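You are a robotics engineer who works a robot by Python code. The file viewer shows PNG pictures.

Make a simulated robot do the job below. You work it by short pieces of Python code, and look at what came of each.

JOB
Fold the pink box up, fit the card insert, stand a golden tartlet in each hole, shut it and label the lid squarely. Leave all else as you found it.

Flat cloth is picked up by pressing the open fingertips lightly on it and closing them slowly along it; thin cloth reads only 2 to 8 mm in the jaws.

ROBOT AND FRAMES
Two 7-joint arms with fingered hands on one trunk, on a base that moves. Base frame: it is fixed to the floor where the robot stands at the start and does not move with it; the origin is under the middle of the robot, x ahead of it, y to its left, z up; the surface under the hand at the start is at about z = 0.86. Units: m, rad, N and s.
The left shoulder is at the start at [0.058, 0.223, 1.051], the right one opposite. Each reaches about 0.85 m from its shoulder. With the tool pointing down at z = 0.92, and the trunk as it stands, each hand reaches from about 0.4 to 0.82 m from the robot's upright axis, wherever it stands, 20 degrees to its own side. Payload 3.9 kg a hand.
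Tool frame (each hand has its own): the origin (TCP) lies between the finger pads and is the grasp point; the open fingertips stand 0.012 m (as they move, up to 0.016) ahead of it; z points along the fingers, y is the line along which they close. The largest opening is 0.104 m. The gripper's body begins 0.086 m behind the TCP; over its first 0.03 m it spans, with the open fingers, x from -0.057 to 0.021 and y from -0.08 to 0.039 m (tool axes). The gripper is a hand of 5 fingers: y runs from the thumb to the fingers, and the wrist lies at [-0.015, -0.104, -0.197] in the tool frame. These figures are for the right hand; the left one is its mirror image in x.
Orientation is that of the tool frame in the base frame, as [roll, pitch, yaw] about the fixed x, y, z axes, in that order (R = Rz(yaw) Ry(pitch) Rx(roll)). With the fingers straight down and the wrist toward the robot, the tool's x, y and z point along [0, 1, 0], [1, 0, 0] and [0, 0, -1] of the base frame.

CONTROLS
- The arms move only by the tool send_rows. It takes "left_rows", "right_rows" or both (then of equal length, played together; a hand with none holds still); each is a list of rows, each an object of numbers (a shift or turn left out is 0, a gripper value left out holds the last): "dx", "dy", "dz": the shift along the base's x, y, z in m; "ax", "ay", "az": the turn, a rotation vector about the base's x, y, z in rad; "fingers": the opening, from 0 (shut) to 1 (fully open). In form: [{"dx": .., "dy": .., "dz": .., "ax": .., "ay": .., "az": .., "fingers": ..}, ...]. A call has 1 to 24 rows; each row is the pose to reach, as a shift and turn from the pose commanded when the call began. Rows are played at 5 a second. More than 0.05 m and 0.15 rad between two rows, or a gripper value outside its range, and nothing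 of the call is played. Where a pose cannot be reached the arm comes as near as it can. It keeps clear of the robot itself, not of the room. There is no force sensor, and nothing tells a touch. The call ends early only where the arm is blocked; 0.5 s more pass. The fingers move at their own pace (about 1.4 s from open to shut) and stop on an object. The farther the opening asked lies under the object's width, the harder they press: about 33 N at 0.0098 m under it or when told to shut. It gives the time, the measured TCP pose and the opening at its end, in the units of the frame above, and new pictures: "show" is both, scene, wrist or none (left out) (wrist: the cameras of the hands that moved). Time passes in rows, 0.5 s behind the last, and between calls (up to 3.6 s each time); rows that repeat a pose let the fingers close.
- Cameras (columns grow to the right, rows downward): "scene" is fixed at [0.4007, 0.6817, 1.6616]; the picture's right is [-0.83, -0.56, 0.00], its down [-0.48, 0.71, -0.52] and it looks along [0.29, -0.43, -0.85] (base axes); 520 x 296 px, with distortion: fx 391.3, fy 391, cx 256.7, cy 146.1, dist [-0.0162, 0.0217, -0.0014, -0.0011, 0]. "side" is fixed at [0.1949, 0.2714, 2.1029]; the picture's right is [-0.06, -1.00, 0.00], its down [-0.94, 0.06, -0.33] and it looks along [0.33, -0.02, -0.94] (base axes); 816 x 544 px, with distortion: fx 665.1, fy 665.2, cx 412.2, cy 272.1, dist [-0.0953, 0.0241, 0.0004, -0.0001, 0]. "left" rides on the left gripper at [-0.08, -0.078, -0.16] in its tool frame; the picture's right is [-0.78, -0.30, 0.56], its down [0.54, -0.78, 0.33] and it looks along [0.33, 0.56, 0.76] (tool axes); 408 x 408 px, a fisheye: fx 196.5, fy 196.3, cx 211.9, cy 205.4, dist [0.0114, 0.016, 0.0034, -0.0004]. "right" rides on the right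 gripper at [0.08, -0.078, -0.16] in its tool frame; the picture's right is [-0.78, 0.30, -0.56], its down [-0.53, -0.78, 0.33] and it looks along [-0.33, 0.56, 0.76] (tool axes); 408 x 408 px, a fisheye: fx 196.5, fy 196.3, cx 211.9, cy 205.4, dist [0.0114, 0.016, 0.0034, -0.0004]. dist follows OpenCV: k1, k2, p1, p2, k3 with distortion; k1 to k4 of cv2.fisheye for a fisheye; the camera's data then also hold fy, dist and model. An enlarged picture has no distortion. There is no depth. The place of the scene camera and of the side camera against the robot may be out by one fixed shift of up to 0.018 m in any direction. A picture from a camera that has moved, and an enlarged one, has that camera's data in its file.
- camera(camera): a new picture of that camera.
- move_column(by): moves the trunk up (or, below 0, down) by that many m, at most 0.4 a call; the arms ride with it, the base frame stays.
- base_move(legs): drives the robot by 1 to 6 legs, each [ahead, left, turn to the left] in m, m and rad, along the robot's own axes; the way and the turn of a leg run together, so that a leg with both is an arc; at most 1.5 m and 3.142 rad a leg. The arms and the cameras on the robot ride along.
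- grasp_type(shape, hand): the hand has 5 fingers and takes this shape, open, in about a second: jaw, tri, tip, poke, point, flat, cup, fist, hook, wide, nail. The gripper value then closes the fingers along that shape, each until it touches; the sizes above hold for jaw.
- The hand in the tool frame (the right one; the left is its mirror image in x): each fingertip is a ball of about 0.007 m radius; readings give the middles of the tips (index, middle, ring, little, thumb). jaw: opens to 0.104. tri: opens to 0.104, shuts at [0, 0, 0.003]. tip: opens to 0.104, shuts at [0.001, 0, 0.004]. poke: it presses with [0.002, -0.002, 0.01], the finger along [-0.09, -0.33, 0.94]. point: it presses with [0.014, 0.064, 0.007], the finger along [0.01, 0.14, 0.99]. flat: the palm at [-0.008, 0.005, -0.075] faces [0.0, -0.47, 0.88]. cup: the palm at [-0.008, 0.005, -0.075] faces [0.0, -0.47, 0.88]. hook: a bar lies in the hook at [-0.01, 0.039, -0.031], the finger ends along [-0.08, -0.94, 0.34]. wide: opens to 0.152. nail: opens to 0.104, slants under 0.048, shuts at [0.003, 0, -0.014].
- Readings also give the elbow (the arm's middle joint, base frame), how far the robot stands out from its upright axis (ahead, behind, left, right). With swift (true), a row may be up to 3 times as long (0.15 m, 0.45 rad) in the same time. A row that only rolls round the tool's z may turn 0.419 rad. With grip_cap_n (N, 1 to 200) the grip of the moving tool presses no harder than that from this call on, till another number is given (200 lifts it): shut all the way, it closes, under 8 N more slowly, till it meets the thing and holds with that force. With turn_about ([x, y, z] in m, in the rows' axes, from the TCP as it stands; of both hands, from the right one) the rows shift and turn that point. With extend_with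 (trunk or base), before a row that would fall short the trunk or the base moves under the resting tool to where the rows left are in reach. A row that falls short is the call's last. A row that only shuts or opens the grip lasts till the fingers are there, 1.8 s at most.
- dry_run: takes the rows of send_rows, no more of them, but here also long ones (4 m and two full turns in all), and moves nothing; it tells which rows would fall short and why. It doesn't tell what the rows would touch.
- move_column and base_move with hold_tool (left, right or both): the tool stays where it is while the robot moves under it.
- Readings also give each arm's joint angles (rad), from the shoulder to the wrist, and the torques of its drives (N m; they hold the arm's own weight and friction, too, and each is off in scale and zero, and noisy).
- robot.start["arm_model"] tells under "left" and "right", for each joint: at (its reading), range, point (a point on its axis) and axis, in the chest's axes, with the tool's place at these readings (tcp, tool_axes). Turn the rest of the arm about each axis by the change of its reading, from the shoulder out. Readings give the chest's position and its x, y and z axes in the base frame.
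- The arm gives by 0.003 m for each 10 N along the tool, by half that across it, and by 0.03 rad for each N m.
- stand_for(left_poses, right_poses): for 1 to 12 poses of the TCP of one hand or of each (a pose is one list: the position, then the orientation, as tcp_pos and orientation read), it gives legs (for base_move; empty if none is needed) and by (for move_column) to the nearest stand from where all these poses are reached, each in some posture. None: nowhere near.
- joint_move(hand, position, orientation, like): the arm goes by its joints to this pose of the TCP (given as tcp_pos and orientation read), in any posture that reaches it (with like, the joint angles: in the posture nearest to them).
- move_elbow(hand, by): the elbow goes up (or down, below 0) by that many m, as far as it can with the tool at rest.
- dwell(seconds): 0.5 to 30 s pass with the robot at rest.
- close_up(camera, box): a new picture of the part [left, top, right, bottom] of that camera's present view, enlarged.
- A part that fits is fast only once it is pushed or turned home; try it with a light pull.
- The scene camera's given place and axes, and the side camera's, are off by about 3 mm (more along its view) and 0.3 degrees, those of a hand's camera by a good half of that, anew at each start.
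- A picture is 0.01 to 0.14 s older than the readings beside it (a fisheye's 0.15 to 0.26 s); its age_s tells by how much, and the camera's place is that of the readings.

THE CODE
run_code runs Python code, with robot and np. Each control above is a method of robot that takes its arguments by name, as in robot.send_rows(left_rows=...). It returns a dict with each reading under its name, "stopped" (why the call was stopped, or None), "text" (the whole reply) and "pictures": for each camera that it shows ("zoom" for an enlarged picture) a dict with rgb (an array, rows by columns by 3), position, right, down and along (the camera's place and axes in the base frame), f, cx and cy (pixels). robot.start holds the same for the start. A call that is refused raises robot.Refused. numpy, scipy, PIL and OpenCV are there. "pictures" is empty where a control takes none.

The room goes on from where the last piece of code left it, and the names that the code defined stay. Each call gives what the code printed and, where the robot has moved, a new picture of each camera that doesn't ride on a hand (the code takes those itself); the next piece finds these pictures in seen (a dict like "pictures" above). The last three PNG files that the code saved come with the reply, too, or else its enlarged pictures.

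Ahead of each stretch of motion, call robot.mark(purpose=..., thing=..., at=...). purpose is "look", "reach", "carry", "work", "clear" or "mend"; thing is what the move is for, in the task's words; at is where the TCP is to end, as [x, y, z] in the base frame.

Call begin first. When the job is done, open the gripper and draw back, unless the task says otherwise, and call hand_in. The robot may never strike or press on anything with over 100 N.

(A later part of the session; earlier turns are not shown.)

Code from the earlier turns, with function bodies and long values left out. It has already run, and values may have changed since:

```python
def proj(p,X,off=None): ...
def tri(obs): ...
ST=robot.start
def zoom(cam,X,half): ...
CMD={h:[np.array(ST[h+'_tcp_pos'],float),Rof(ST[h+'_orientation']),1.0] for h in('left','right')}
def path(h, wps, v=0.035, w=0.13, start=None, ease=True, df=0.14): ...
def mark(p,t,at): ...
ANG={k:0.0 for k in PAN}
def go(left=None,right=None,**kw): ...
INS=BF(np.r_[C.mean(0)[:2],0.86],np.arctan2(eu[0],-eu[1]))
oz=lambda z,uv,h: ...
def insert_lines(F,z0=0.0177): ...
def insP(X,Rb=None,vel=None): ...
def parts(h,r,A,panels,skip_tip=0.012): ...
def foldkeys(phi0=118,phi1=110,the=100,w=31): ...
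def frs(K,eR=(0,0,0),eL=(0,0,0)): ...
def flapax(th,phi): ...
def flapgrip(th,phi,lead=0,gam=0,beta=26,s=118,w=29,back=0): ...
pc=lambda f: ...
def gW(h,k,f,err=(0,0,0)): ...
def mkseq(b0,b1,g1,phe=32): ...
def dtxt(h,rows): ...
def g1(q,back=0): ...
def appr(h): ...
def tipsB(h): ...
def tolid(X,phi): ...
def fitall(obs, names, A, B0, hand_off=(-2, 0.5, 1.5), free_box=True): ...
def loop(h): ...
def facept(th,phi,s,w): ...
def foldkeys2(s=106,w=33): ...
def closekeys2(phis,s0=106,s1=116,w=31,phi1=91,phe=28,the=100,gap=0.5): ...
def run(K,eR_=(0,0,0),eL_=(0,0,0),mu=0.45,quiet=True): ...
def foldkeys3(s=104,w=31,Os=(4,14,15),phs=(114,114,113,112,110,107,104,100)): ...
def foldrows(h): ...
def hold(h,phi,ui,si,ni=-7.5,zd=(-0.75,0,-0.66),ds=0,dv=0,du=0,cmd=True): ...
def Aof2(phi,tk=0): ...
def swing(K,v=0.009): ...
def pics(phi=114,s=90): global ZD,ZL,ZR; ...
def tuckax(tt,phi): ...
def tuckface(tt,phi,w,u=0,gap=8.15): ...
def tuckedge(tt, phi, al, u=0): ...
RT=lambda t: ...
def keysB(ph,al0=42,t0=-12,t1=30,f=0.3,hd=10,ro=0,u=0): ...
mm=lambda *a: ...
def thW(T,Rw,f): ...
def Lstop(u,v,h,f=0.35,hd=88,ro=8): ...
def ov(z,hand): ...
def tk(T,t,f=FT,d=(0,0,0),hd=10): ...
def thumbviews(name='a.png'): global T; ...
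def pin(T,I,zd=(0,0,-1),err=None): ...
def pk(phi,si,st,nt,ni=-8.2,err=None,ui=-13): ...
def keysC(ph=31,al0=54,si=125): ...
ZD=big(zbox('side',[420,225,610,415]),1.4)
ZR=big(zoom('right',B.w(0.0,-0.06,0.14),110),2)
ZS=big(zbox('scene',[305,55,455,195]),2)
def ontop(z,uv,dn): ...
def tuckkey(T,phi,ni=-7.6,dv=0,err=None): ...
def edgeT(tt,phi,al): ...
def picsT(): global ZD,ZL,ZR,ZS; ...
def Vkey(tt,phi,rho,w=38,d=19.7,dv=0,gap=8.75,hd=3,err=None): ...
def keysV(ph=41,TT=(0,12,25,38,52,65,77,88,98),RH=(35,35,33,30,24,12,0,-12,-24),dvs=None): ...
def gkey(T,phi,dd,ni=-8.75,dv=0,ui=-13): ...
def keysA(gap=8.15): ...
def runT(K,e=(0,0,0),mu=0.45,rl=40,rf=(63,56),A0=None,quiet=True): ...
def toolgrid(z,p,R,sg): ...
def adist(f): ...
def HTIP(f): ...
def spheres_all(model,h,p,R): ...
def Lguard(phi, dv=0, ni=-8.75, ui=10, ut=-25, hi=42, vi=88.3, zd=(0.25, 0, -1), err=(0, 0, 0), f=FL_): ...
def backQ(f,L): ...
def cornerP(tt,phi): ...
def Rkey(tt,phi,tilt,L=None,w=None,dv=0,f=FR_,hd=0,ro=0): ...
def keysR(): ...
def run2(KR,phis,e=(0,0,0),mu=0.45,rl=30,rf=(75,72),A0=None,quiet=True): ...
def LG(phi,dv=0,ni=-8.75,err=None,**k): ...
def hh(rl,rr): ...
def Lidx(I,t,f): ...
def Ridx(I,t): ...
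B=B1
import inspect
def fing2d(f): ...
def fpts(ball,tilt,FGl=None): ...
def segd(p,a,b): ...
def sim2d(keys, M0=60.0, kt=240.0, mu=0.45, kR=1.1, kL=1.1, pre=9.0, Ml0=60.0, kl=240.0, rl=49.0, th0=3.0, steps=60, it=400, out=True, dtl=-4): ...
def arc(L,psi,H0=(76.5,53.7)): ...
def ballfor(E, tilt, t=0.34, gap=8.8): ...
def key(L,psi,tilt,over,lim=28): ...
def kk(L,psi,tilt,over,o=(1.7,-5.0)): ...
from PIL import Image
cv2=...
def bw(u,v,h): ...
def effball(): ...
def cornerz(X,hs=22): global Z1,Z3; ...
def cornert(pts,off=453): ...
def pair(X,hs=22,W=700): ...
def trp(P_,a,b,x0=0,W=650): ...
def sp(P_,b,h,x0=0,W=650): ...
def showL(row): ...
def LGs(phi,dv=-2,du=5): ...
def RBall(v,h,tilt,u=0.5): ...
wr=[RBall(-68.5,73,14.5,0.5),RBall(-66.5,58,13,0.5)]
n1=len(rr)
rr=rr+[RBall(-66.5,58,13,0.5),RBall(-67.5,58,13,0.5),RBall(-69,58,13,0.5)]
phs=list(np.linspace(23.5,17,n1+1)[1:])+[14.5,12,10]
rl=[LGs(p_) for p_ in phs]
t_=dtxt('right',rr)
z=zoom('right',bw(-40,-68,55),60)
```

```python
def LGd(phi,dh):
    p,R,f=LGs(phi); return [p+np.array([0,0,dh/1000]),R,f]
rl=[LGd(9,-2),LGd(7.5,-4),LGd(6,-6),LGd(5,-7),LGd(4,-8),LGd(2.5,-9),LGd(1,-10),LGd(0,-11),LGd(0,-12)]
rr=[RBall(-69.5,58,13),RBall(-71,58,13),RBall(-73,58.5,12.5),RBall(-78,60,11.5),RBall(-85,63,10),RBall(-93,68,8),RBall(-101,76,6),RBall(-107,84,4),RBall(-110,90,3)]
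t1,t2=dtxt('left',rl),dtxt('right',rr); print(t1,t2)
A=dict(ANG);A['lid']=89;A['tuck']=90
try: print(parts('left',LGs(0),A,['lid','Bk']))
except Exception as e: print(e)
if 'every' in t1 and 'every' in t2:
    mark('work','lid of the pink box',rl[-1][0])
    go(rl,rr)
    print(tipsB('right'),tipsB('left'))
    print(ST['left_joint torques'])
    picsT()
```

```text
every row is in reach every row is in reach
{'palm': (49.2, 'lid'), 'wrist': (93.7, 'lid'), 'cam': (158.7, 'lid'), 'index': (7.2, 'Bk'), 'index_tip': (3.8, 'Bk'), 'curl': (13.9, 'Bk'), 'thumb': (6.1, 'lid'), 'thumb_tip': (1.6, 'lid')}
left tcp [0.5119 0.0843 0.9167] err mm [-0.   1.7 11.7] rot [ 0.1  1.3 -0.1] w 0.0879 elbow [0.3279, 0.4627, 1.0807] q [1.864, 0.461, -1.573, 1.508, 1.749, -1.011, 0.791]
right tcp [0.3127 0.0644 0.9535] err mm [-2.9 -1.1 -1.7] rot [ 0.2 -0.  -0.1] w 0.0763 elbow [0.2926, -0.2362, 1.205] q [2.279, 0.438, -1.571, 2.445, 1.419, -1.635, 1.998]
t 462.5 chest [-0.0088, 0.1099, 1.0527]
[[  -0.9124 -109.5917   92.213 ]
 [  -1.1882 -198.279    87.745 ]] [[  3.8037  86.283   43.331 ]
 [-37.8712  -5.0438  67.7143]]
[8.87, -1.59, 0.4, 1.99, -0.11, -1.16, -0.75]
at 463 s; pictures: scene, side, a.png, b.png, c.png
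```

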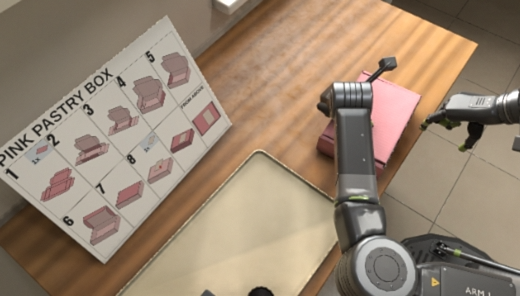

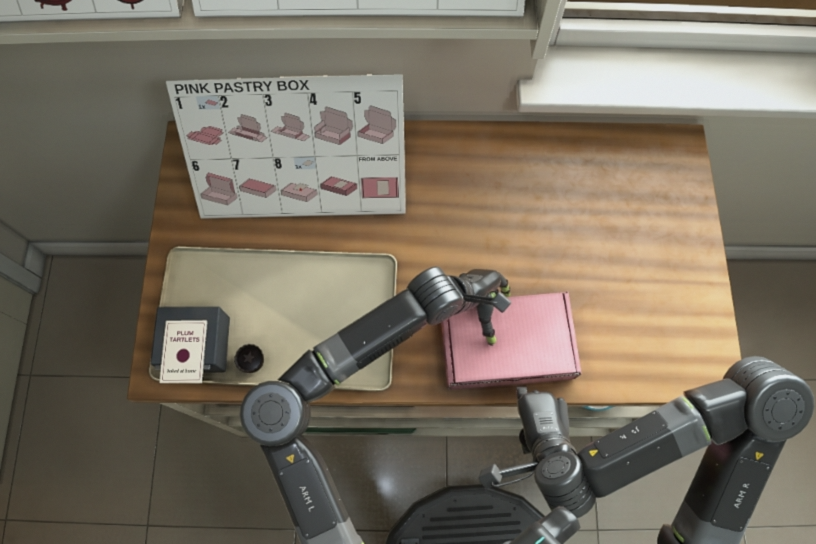

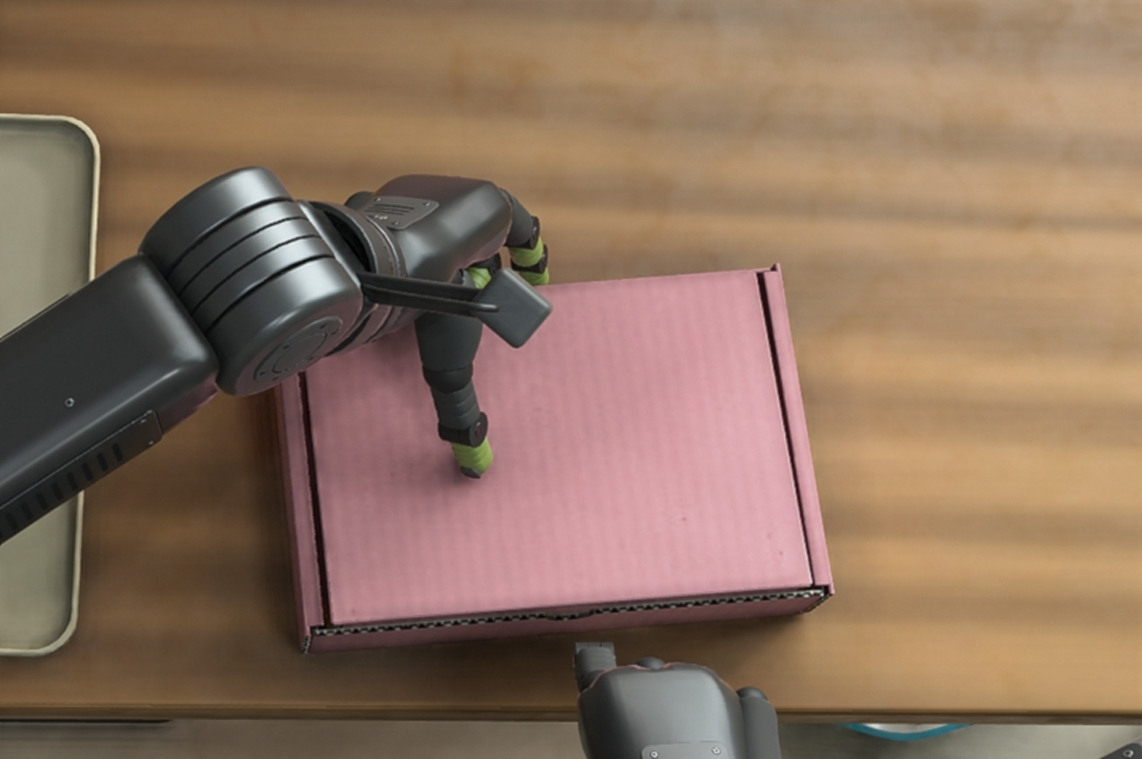

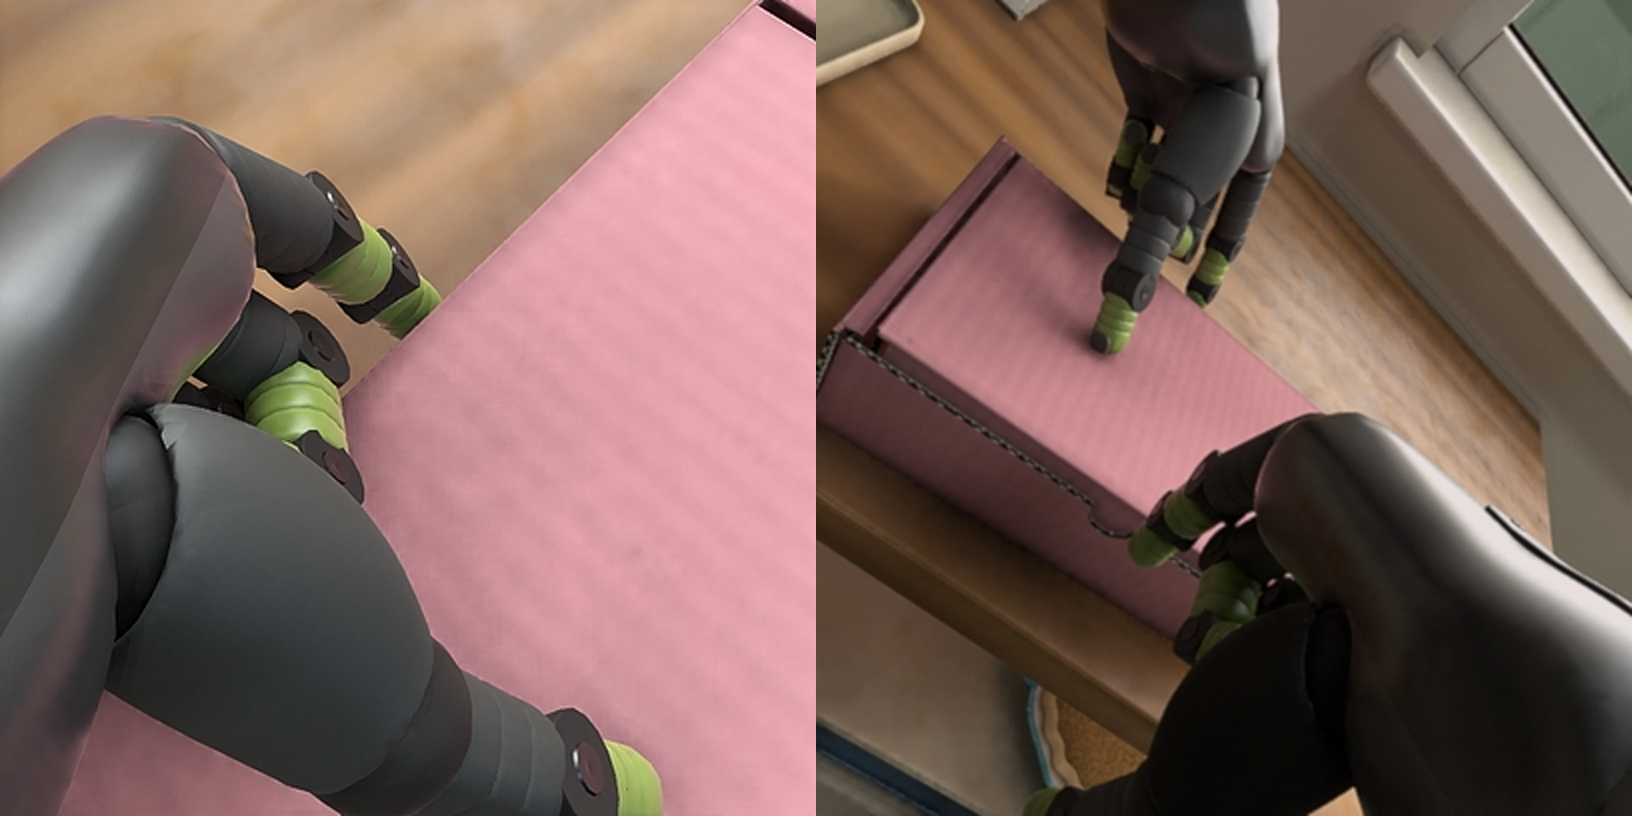

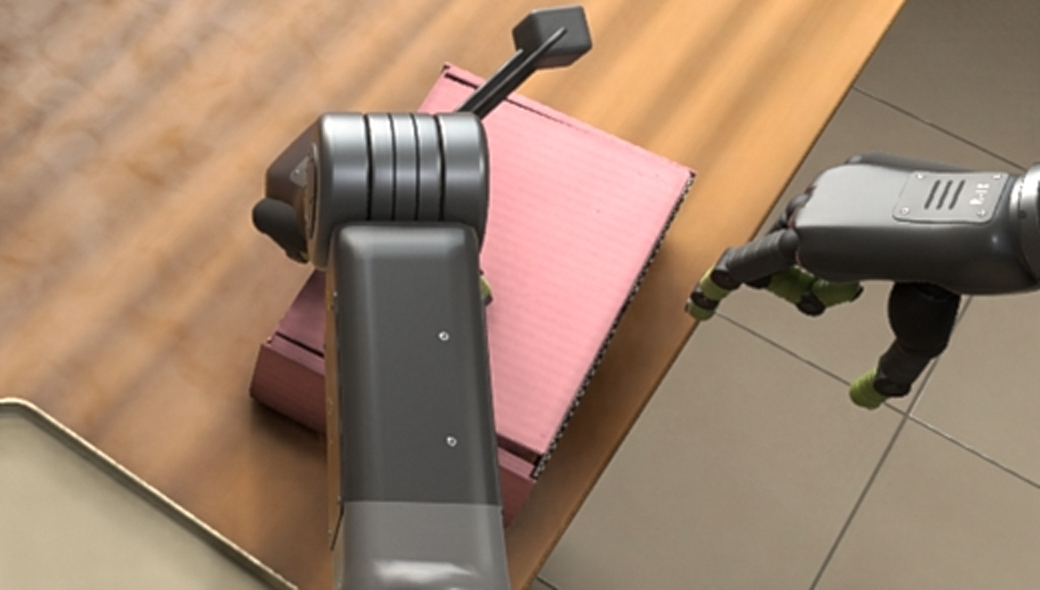

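```python
PP=[pair(bw(110,-74,58),14,650),pair(bw(110,78,52),14,650),pair(bw(-108,-76,58),14,650)]
print(PP[0][3],PP[0][2].shape)
hmin=min(p[2].shape[0] for p in PP)
Image.fromarray(np.hstack([p[2][:hmin] for p in PP])).save('a.png')
z=zoom('right',bw(-60,-74,55),60); ZR2=z
Image.fromarray(np.clip((z['rgb']/255.)**0.6*255,0,255).astype(np.uint8)).resize((1224,1224),Image.BICUBIC).save('b.png')
```

```text
368 (799, 650, 3)
at 463 s; pictures: a.png, b.png
```

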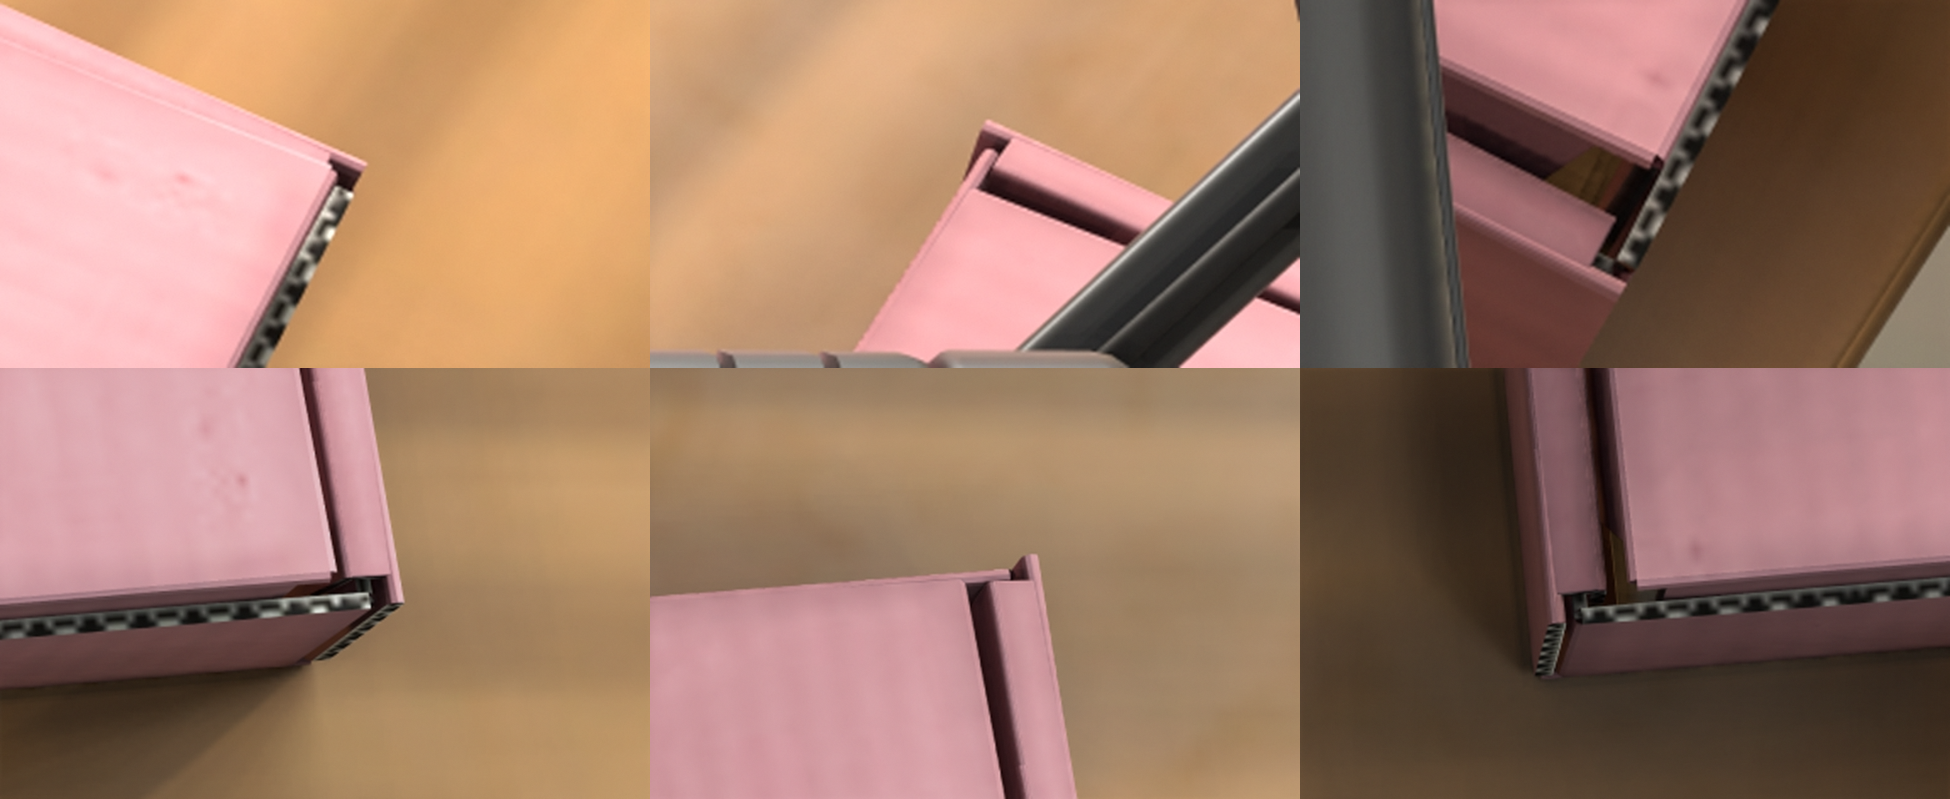

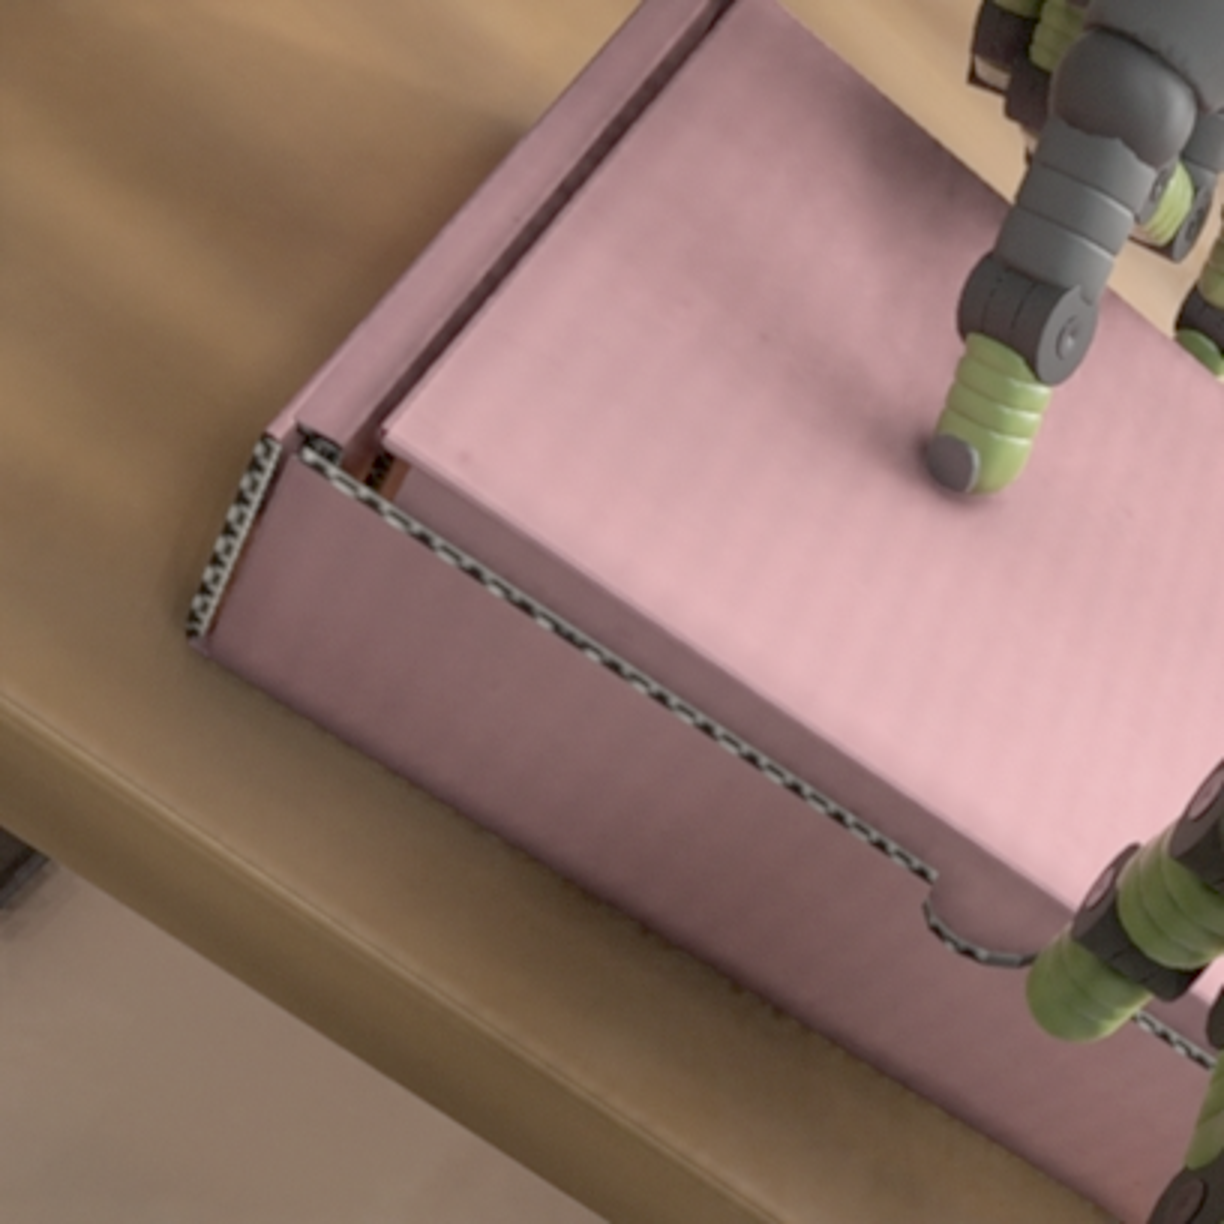

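```python
res={}
for n,(i,a,b) in {'lidFR':(0,(331,168),(329,571)),'wallFR':(0,(366,163),(404,602)),'wallBR':(1,(988,120),(1037,555)),'lidBR':(1,(975,188),(966,580)),'lidFL':(2,(1658,155),(1637,580)),'wallFL':(2,(1627,285),(1562,623)),'FwR':(0,(347,191),(370,600)),'FwL':(2,(1627,262),(1583,614))}.items():
    X,e_=trp(PP[i],a,b,650*i); res[n]=X; print(n,np.round(B.l(X)*1000,1),round(e_,1))
for n,i,b,h in [('FwallR out',0,(370,608),53),('FwallR in',0,(370,593),53),('FwallL out',2,(1583,622),53),('FwallL in',2,(1583,607),53),('wallFL outer',2,(1548,624),53.6),('BkR',1,(1009,569),53.5)]:
    X=sp(PP[i],b,h,650*i); res[n]=X; print(n,np.round(B.l(X)*1000,1))
```

```text
lidFR [109.1 -72.   63.9] 0.1
wallFR [122.3 -75.5  53.5] 0.1
wallBR [119.7  82.4  53.8] 0.1
lidBR [108.   78.9  53.8] 0.2
lidFL [-106.9  -75.6   64.2] 0.2
wallFL [-117.9  -79.6   54.8] 0.1
FwR [117.4 -75.   53. ] 0.2
FwL [-114.6  -78.4   54. ] 0.2
FwallR out [117.2 -76.   53. ]
FwallR in [117.6 -73.7  53. ]
FwallL out [-114.6  -79.2   53. ]
FwallL in [-114.4  -77.    53. ]
wallFL outer [-119.8  -79.3   53.6]
BkR [115.1  80.6  53.5]
at 463 s; pictures: none, as the robot has not moved
```

```python
cw=bw(1.2,1.6,0); B.set(cw[:2],B.th+np.radians(0.95)); print(B.c,np.degrees(B.th))
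def enh(z,g=0.5,W=1000):
    im=np.clip((z['rgb']/255.)**g*255,0,255).astype(np.uint8); return np.array(Image.fromarray(im).resize((W,int(W*im.shape[0]/im.shape[1])),Image.BICUBIC))
def dl(im,z,P,col,W=1000):
    s=W/z['rgb'].shape[1]; uv=[(np.array(proj(z,bw(*p))).ravel()[:2]+0.5)*s for p in P]
    for a,b in zip(uv[:-1],uv[1:]): cv2.line(im,tuple(int(x) for x in a),tuple(int(x) for x in b),col,1)
za=zoom('scene',bw(-110,-72,56),7); zb=zoom('side',bw(-108,-74,56),8)
ia,ib=enh(za),enh(zb); ja,jb=ia.copy(),ib.copy()
for im,z in((ja,za),(jb,zb)):
    dl(im,z,[(-120,-69.5,17),(-60,-69.5,17)],(0,255,255)); dl(im,z,[(-120,-76.3,17),(-60,-76.3,17)],(255,255,0))
Image.fromarray(np.vstack([np.hstack([ia,ja]),np.hstack([ib,jb])])).save('a.png')
print(B.l(np.array(za['position']))*1000,B.l(np.array(zb['position']))*1000)
```

```text
[0.4679 0.0637 0.86  ] 1.4676438434972316
[-606.0516  -56.0251  798.1678] [-203.1837 -275.2171 1242.2179]
at 463 s; pictures: a.png
```

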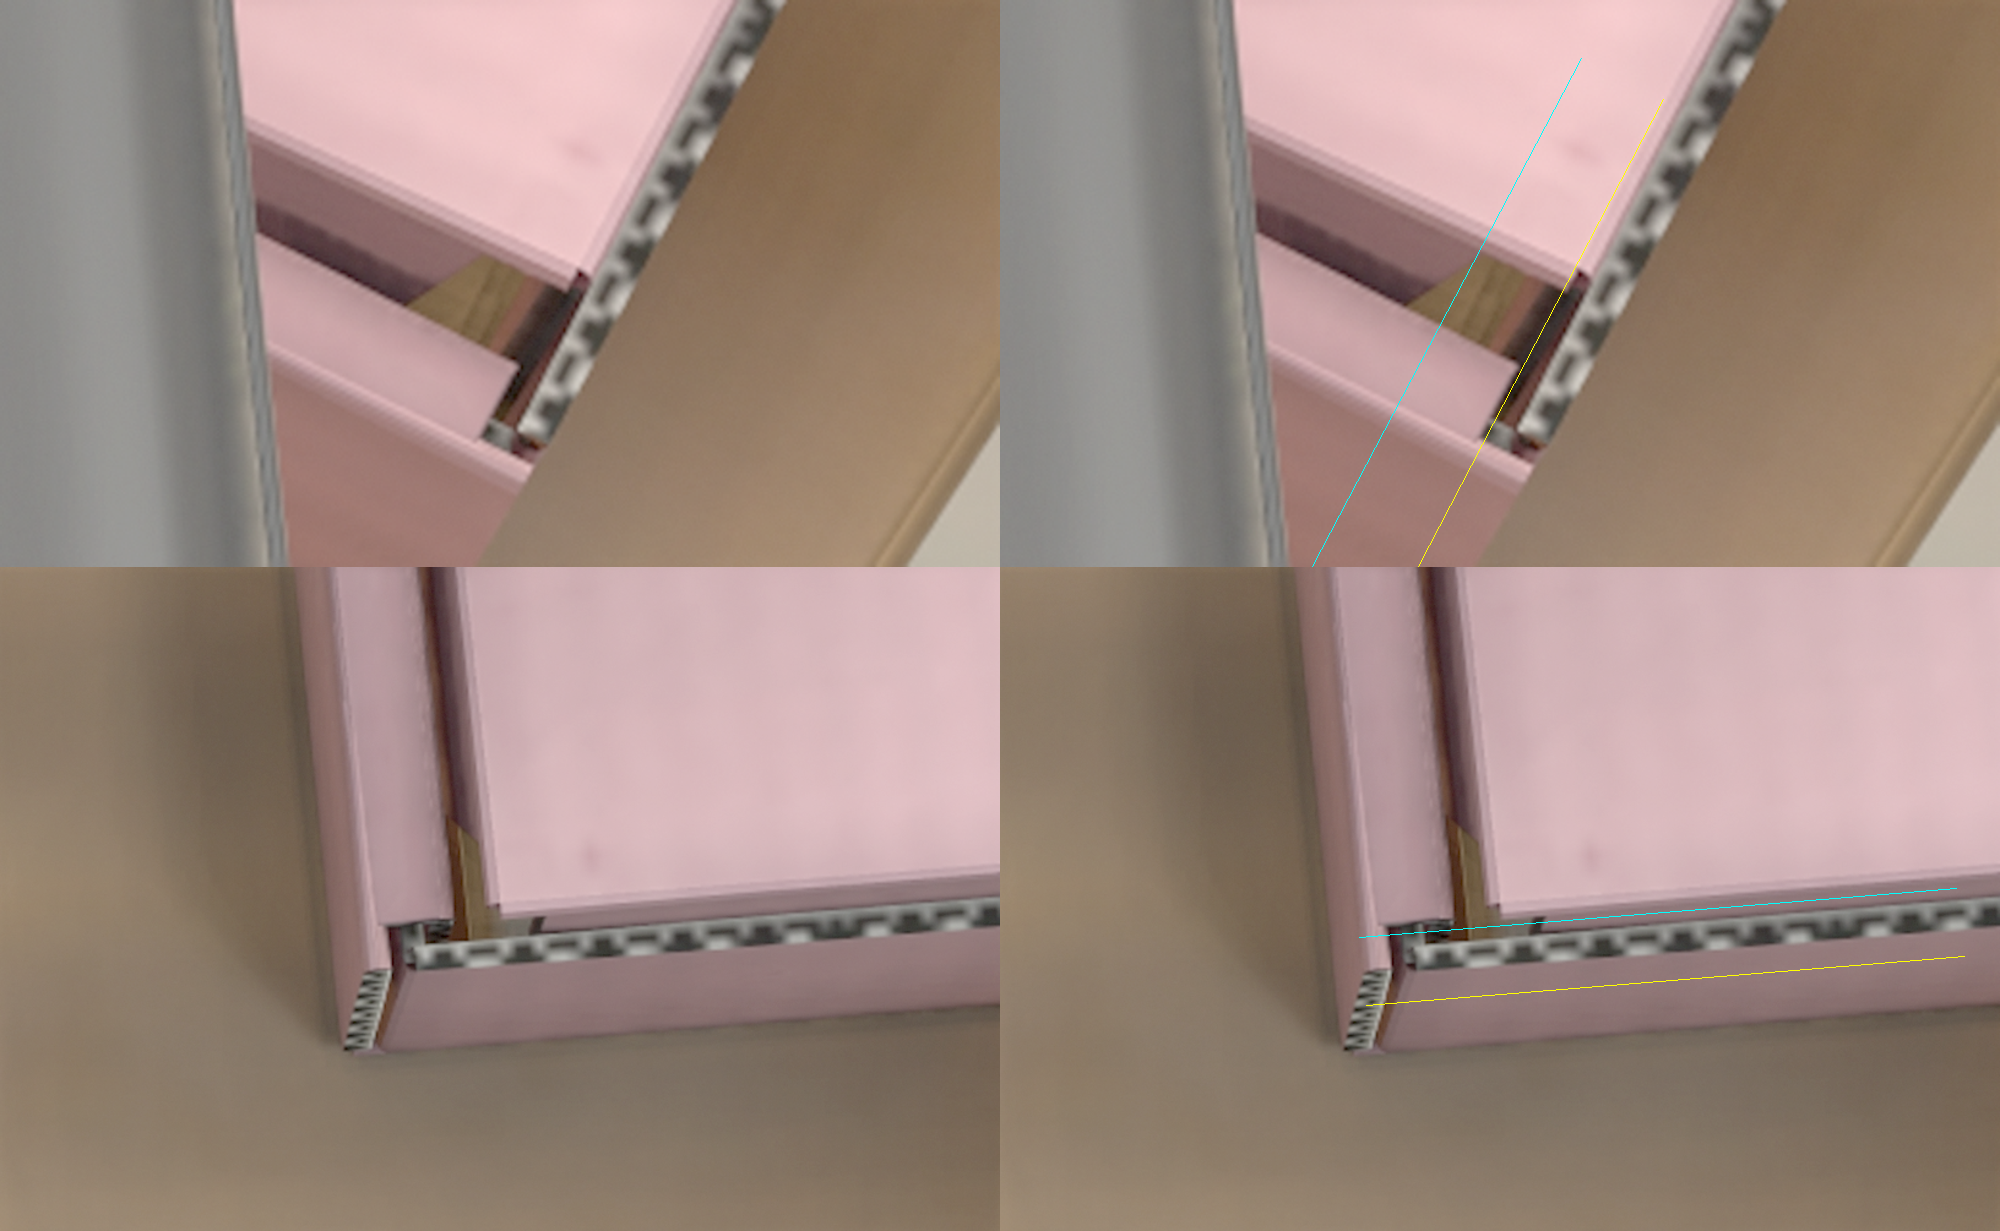

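```python
print(effball(),tipsB('right'))
wr=[RBall(-88,90,2,0),RBall(-70,82,0,0),RBall(-67,73,0,0)]
rr=path('right',wr,v=0.014); n1=len(rr)
rr=rr+[RBall(-67,h_,0,0) for h_ in (68,63,59,55)]
pL,RL,fL=CMD['left']
rl=[[pL+np.array([0,0,0.019*min(1,(i+1)/3)]),RL,fL] for i in range(len(rr))]
t1,t2=dtxt('left',rl),dtxt('right',rr); print(len(rr),t1,t2,hh(rl[-1],rr[-1]),hh(rl[2],rr[2]))
```

```text
[  -2.5001 -111.532    90.    ] [[  -3.9556 -111.1414   92.213 ]
 [  -5.7018 -199.812    87.745 ]]
9 every row is in reach every row is in reach (53, 'thu', 'ind') (71, 'thu', 'ind')
at 463 s; pictures: scene, side
```

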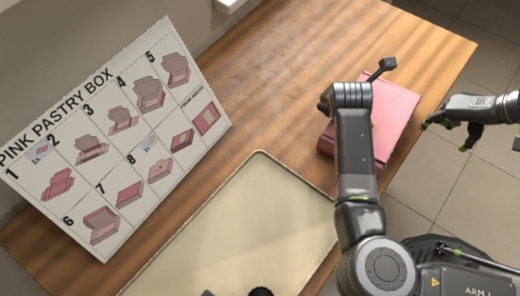

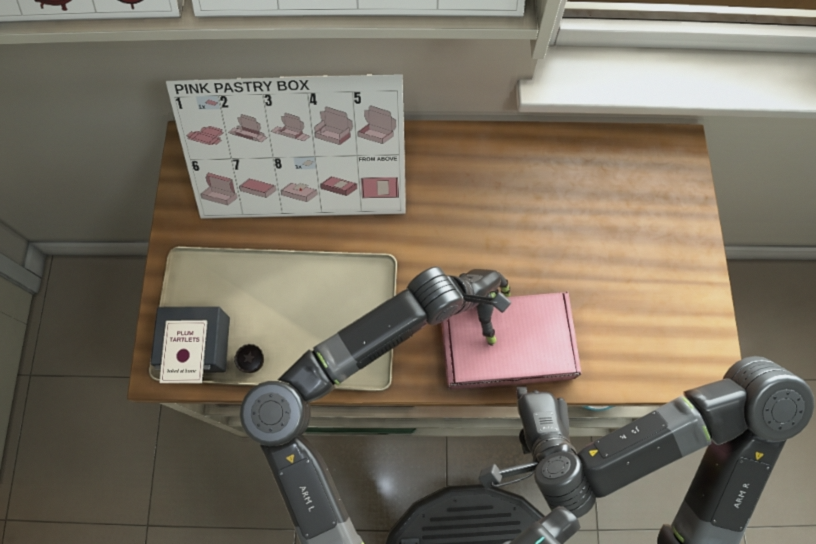

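```python
rl=[[pL+np.array([0.004*min(1,max(0,(i-1)/3)),0,0.019*min(1,(i+1)/3)]),RL,fL] for i in range(len(rr))]
mark('work','lid of the pink box',rr[-1][0])
go(rl,rr)
print(tipsB('right'),tipsB('left'))
print(ST['right_fingertips'][0],ST['right_joint torques'],ST['left_joint torques'])
picsT()
```

```text
left tcp [0.5146 0.0822 0.9241] err mm [-1.3 -0.4  0.1] rot [ 0.1  0.  -0. ] w 0.0882 elbow [0.3288, 0.4612, 1.0858] q [1.861, 0.456, -1.566, 1.497, 1.737, -1.009, 0.785]
right tcp [0.3591 0.0628 0.9326] err mm [-1.2 -0.7 10.1] rot [ 0.4 -2.5  0. ] w 0.0738 elbow [0.3013, -0.2487, 1.173] q [2.173, 0.489, -1.667, 2.349, 1.253, -1.56, 1.855]
t 465.5 chest [-0.0138, 0.1087, 1.0566]
[[  -1.41    -65.6026   70.9219]
 [  -2.0806 -153.5245   67.2031]] [[  6.2932  89.7986  51.1194]
 [-39.8196   0.759   71.4263]]
[-0.0005, 0.0431, 0.0036] [3.86, -1.95, -1.06, 0.25, 1.85, 0.79, -0.03] [15.78, 0.67, 6.76, -1.53, 0.07, 0.57, -0.16]
at 466 s; pictures: scene, side, a.png, b.png, c.png
```

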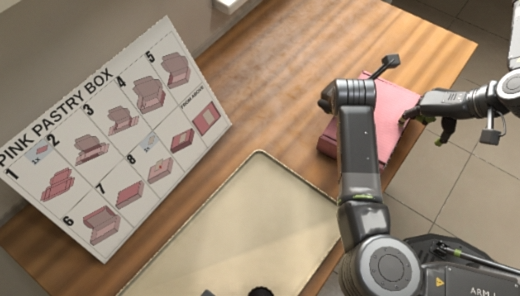

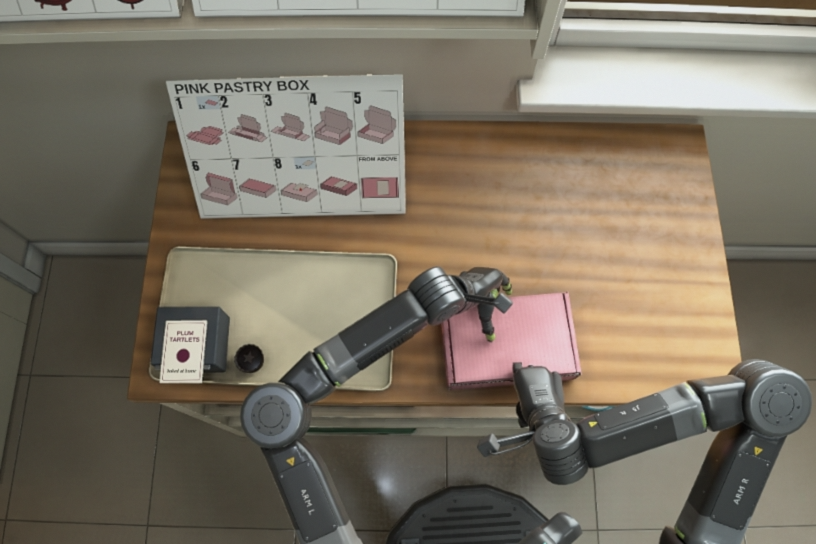

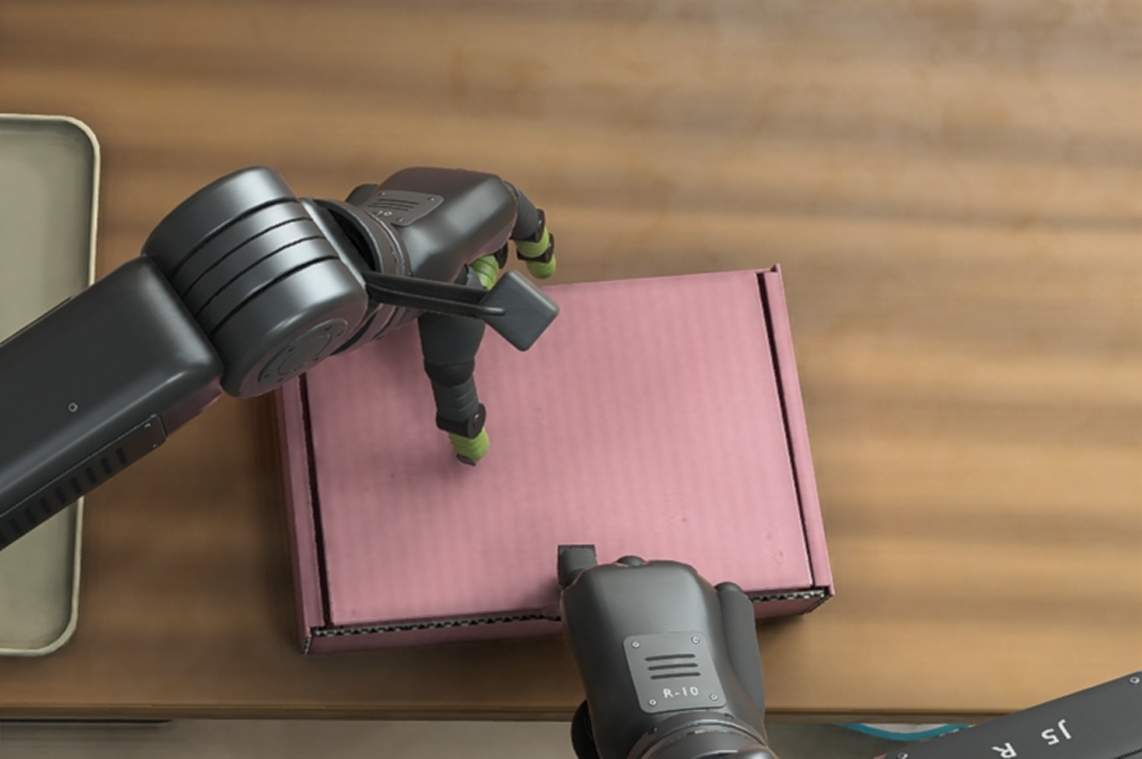

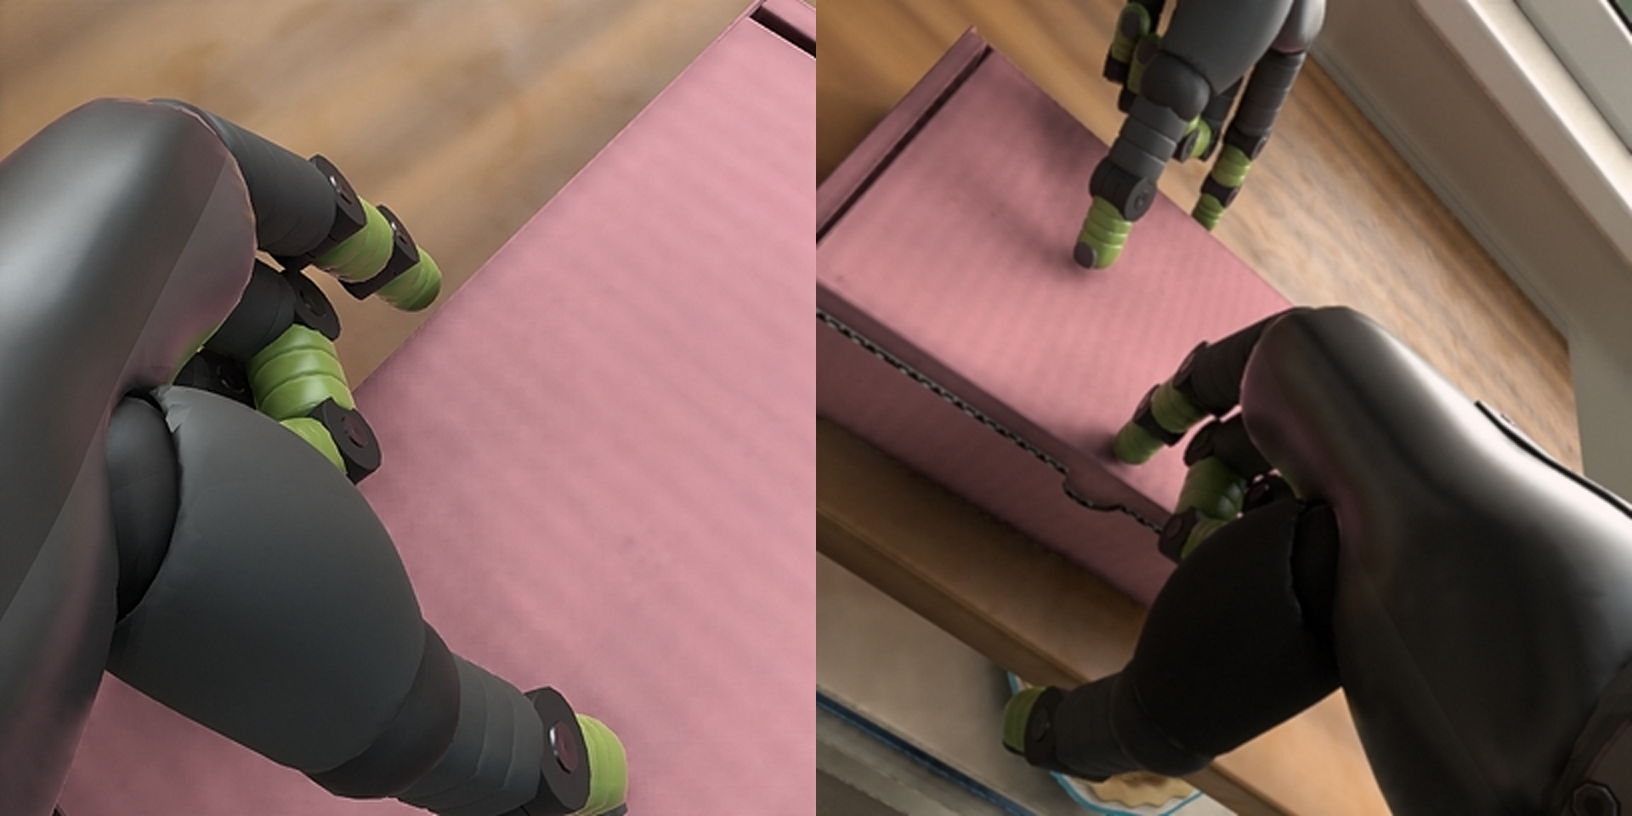

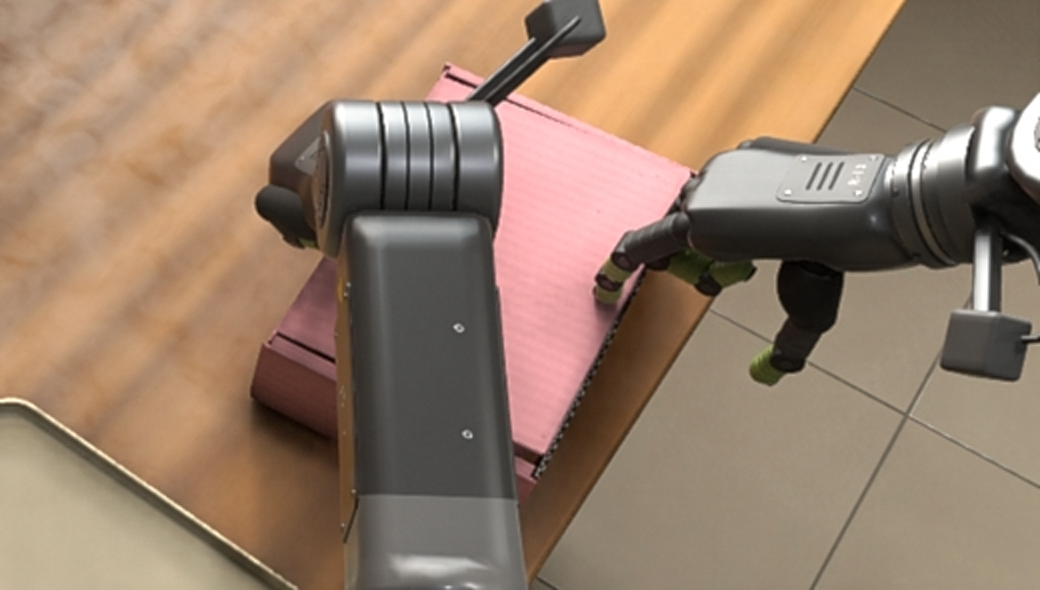

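```python
import types
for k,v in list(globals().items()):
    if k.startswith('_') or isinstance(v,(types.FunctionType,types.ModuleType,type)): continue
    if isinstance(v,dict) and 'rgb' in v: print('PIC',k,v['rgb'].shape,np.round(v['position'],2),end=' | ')
print()
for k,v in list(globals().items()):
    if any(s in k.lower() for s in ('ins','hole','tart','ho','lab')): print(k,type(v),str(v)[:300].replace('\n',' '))
import os; print(sorted(os.listdir('.')))
```

```text
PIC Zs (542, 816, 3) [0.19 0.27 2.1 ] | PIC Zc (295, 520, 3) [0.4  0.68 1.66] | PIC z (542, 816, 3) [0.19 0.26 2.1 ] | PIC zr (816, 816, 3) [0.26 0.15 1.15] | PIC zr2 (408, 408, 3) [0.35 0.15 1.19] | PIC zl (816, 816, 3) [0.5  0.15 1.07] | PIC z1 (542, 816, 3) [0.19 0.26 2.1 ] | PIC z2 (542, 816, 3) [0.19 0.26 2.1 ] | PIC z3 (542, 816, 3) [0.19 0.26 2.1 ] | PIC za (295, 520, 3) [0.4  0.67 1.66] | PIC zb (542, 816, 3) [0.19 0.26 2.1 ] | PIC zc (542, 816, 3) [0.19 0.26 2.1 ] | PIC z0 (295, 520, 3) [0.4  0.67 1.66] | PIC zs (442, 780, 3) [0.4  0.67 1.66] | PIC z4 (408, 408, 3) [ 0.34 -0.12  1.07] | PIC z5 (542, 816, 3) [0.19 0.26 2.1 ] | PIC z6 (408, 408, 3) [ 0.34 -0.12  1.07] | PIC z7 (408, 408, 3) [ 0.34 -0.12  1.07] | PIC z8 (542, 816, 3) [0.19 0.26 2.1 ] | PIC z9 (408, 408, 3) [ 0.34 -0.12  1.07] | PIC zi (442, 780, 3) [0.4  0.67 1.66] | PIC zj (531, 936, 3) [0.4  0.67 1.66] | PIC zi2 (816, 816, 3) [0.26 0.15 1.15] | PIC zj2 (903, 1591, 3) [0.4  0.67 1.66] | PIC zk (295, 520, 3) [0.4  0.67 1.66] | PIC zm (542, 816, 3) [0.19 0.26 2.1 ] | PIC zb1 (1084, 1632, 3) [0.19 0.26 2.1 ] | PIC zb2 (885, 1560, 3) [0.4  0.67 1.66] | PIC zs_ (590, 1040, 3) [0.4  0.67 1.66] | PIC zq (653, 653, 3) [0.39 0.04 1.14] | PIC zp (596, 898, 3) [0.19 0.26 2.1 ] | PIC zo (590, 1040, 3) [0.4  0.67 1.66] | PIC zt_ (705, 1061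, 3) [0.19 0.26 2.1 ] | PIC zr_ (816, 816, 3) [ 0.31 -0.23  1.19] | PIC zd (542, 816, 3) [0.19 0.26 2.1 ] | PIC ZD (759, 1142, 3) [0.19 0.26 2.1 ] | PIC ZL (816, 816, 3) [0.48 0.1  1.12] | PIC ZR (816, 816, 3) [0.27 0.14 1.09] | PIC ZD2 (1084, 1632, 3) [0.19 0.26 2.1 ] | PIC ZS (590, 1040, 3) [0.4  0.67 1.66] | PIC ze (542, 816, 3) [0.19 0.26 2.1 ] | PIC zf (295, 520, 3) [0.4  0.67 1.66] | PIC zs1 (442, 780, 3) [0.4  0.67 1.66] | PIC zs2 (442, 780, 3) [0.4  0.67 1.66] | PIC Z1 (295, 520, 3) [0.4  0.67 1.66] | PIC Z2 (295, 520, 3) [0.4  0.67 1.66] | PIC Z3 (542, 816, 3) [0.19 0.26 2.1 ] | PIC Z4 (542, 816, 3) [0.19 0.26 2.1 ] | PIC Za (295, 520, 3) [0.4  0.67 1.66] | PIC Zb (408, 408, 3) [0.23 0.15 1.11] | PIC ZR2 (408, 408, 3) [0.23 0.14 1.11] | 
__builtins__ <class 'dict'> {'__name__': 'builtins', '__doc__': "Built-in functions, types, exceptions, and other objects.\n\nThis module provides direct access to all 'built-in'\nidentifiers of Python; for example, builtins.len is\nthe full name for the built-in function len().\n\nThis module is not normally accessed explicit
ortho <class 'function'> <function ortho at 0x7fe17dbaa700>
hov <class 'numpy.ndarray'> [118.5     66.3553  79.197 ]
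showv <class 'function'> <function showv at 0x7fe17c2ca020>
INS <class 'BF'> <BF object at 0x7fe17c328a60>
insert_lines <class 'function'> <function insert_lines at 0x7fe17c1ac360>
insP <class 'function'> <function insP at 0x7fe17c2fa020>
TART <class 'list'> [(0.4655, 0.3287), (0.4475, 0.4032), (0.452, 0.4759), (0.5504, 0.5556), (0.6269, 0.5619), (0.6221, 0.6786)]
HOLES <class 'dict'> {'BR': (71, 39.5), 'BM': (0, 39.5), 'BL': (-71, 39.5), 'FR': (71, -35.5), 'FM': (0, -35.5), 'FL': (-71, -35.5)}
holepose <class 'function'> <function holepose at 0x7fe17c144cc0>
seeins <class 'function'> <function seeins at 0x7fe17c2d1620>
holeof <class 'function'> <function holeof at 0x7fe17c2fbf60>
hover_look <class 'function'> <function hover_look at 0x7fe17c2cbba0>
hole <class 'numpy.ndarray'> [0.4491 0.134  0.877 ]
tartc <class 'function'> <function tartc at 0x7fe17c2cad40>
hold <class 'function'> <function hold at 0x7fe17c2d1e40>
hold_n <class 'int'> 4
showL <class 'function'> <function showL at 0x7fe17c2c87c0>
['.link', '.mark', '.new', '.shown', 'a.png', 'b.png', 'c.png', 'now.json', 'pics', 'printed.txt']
at 466 s; pictures: none, as the robot has not moved
```

```python
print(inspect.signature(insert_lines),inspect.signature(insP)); print(INS.c,np.degrees(INS.th))
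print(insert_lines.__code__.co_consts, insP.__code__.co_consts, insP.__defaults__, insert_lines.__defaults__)
ims=[]
for k in ('zb1','zp','zt_','ZD2'):
    im=Image.fromarray(globals()[k]['rgb']).resize((980,652)); ims.append(np.array(im))
Image.fromarray(np.vstack([np.hstack(ims[:2]),np.hstack(ims[2:])])).save('a.png')
```

```text
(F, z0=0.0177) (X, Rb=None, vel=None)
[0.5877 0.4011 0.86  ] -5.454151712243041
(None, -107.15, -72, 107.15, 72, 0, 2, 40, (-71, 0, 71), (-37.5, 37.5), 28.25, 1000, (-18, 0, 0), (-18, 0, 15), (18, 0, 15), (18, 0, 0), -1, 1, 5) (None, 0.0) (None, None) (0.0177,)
at 466 s; pictures: a.png
```

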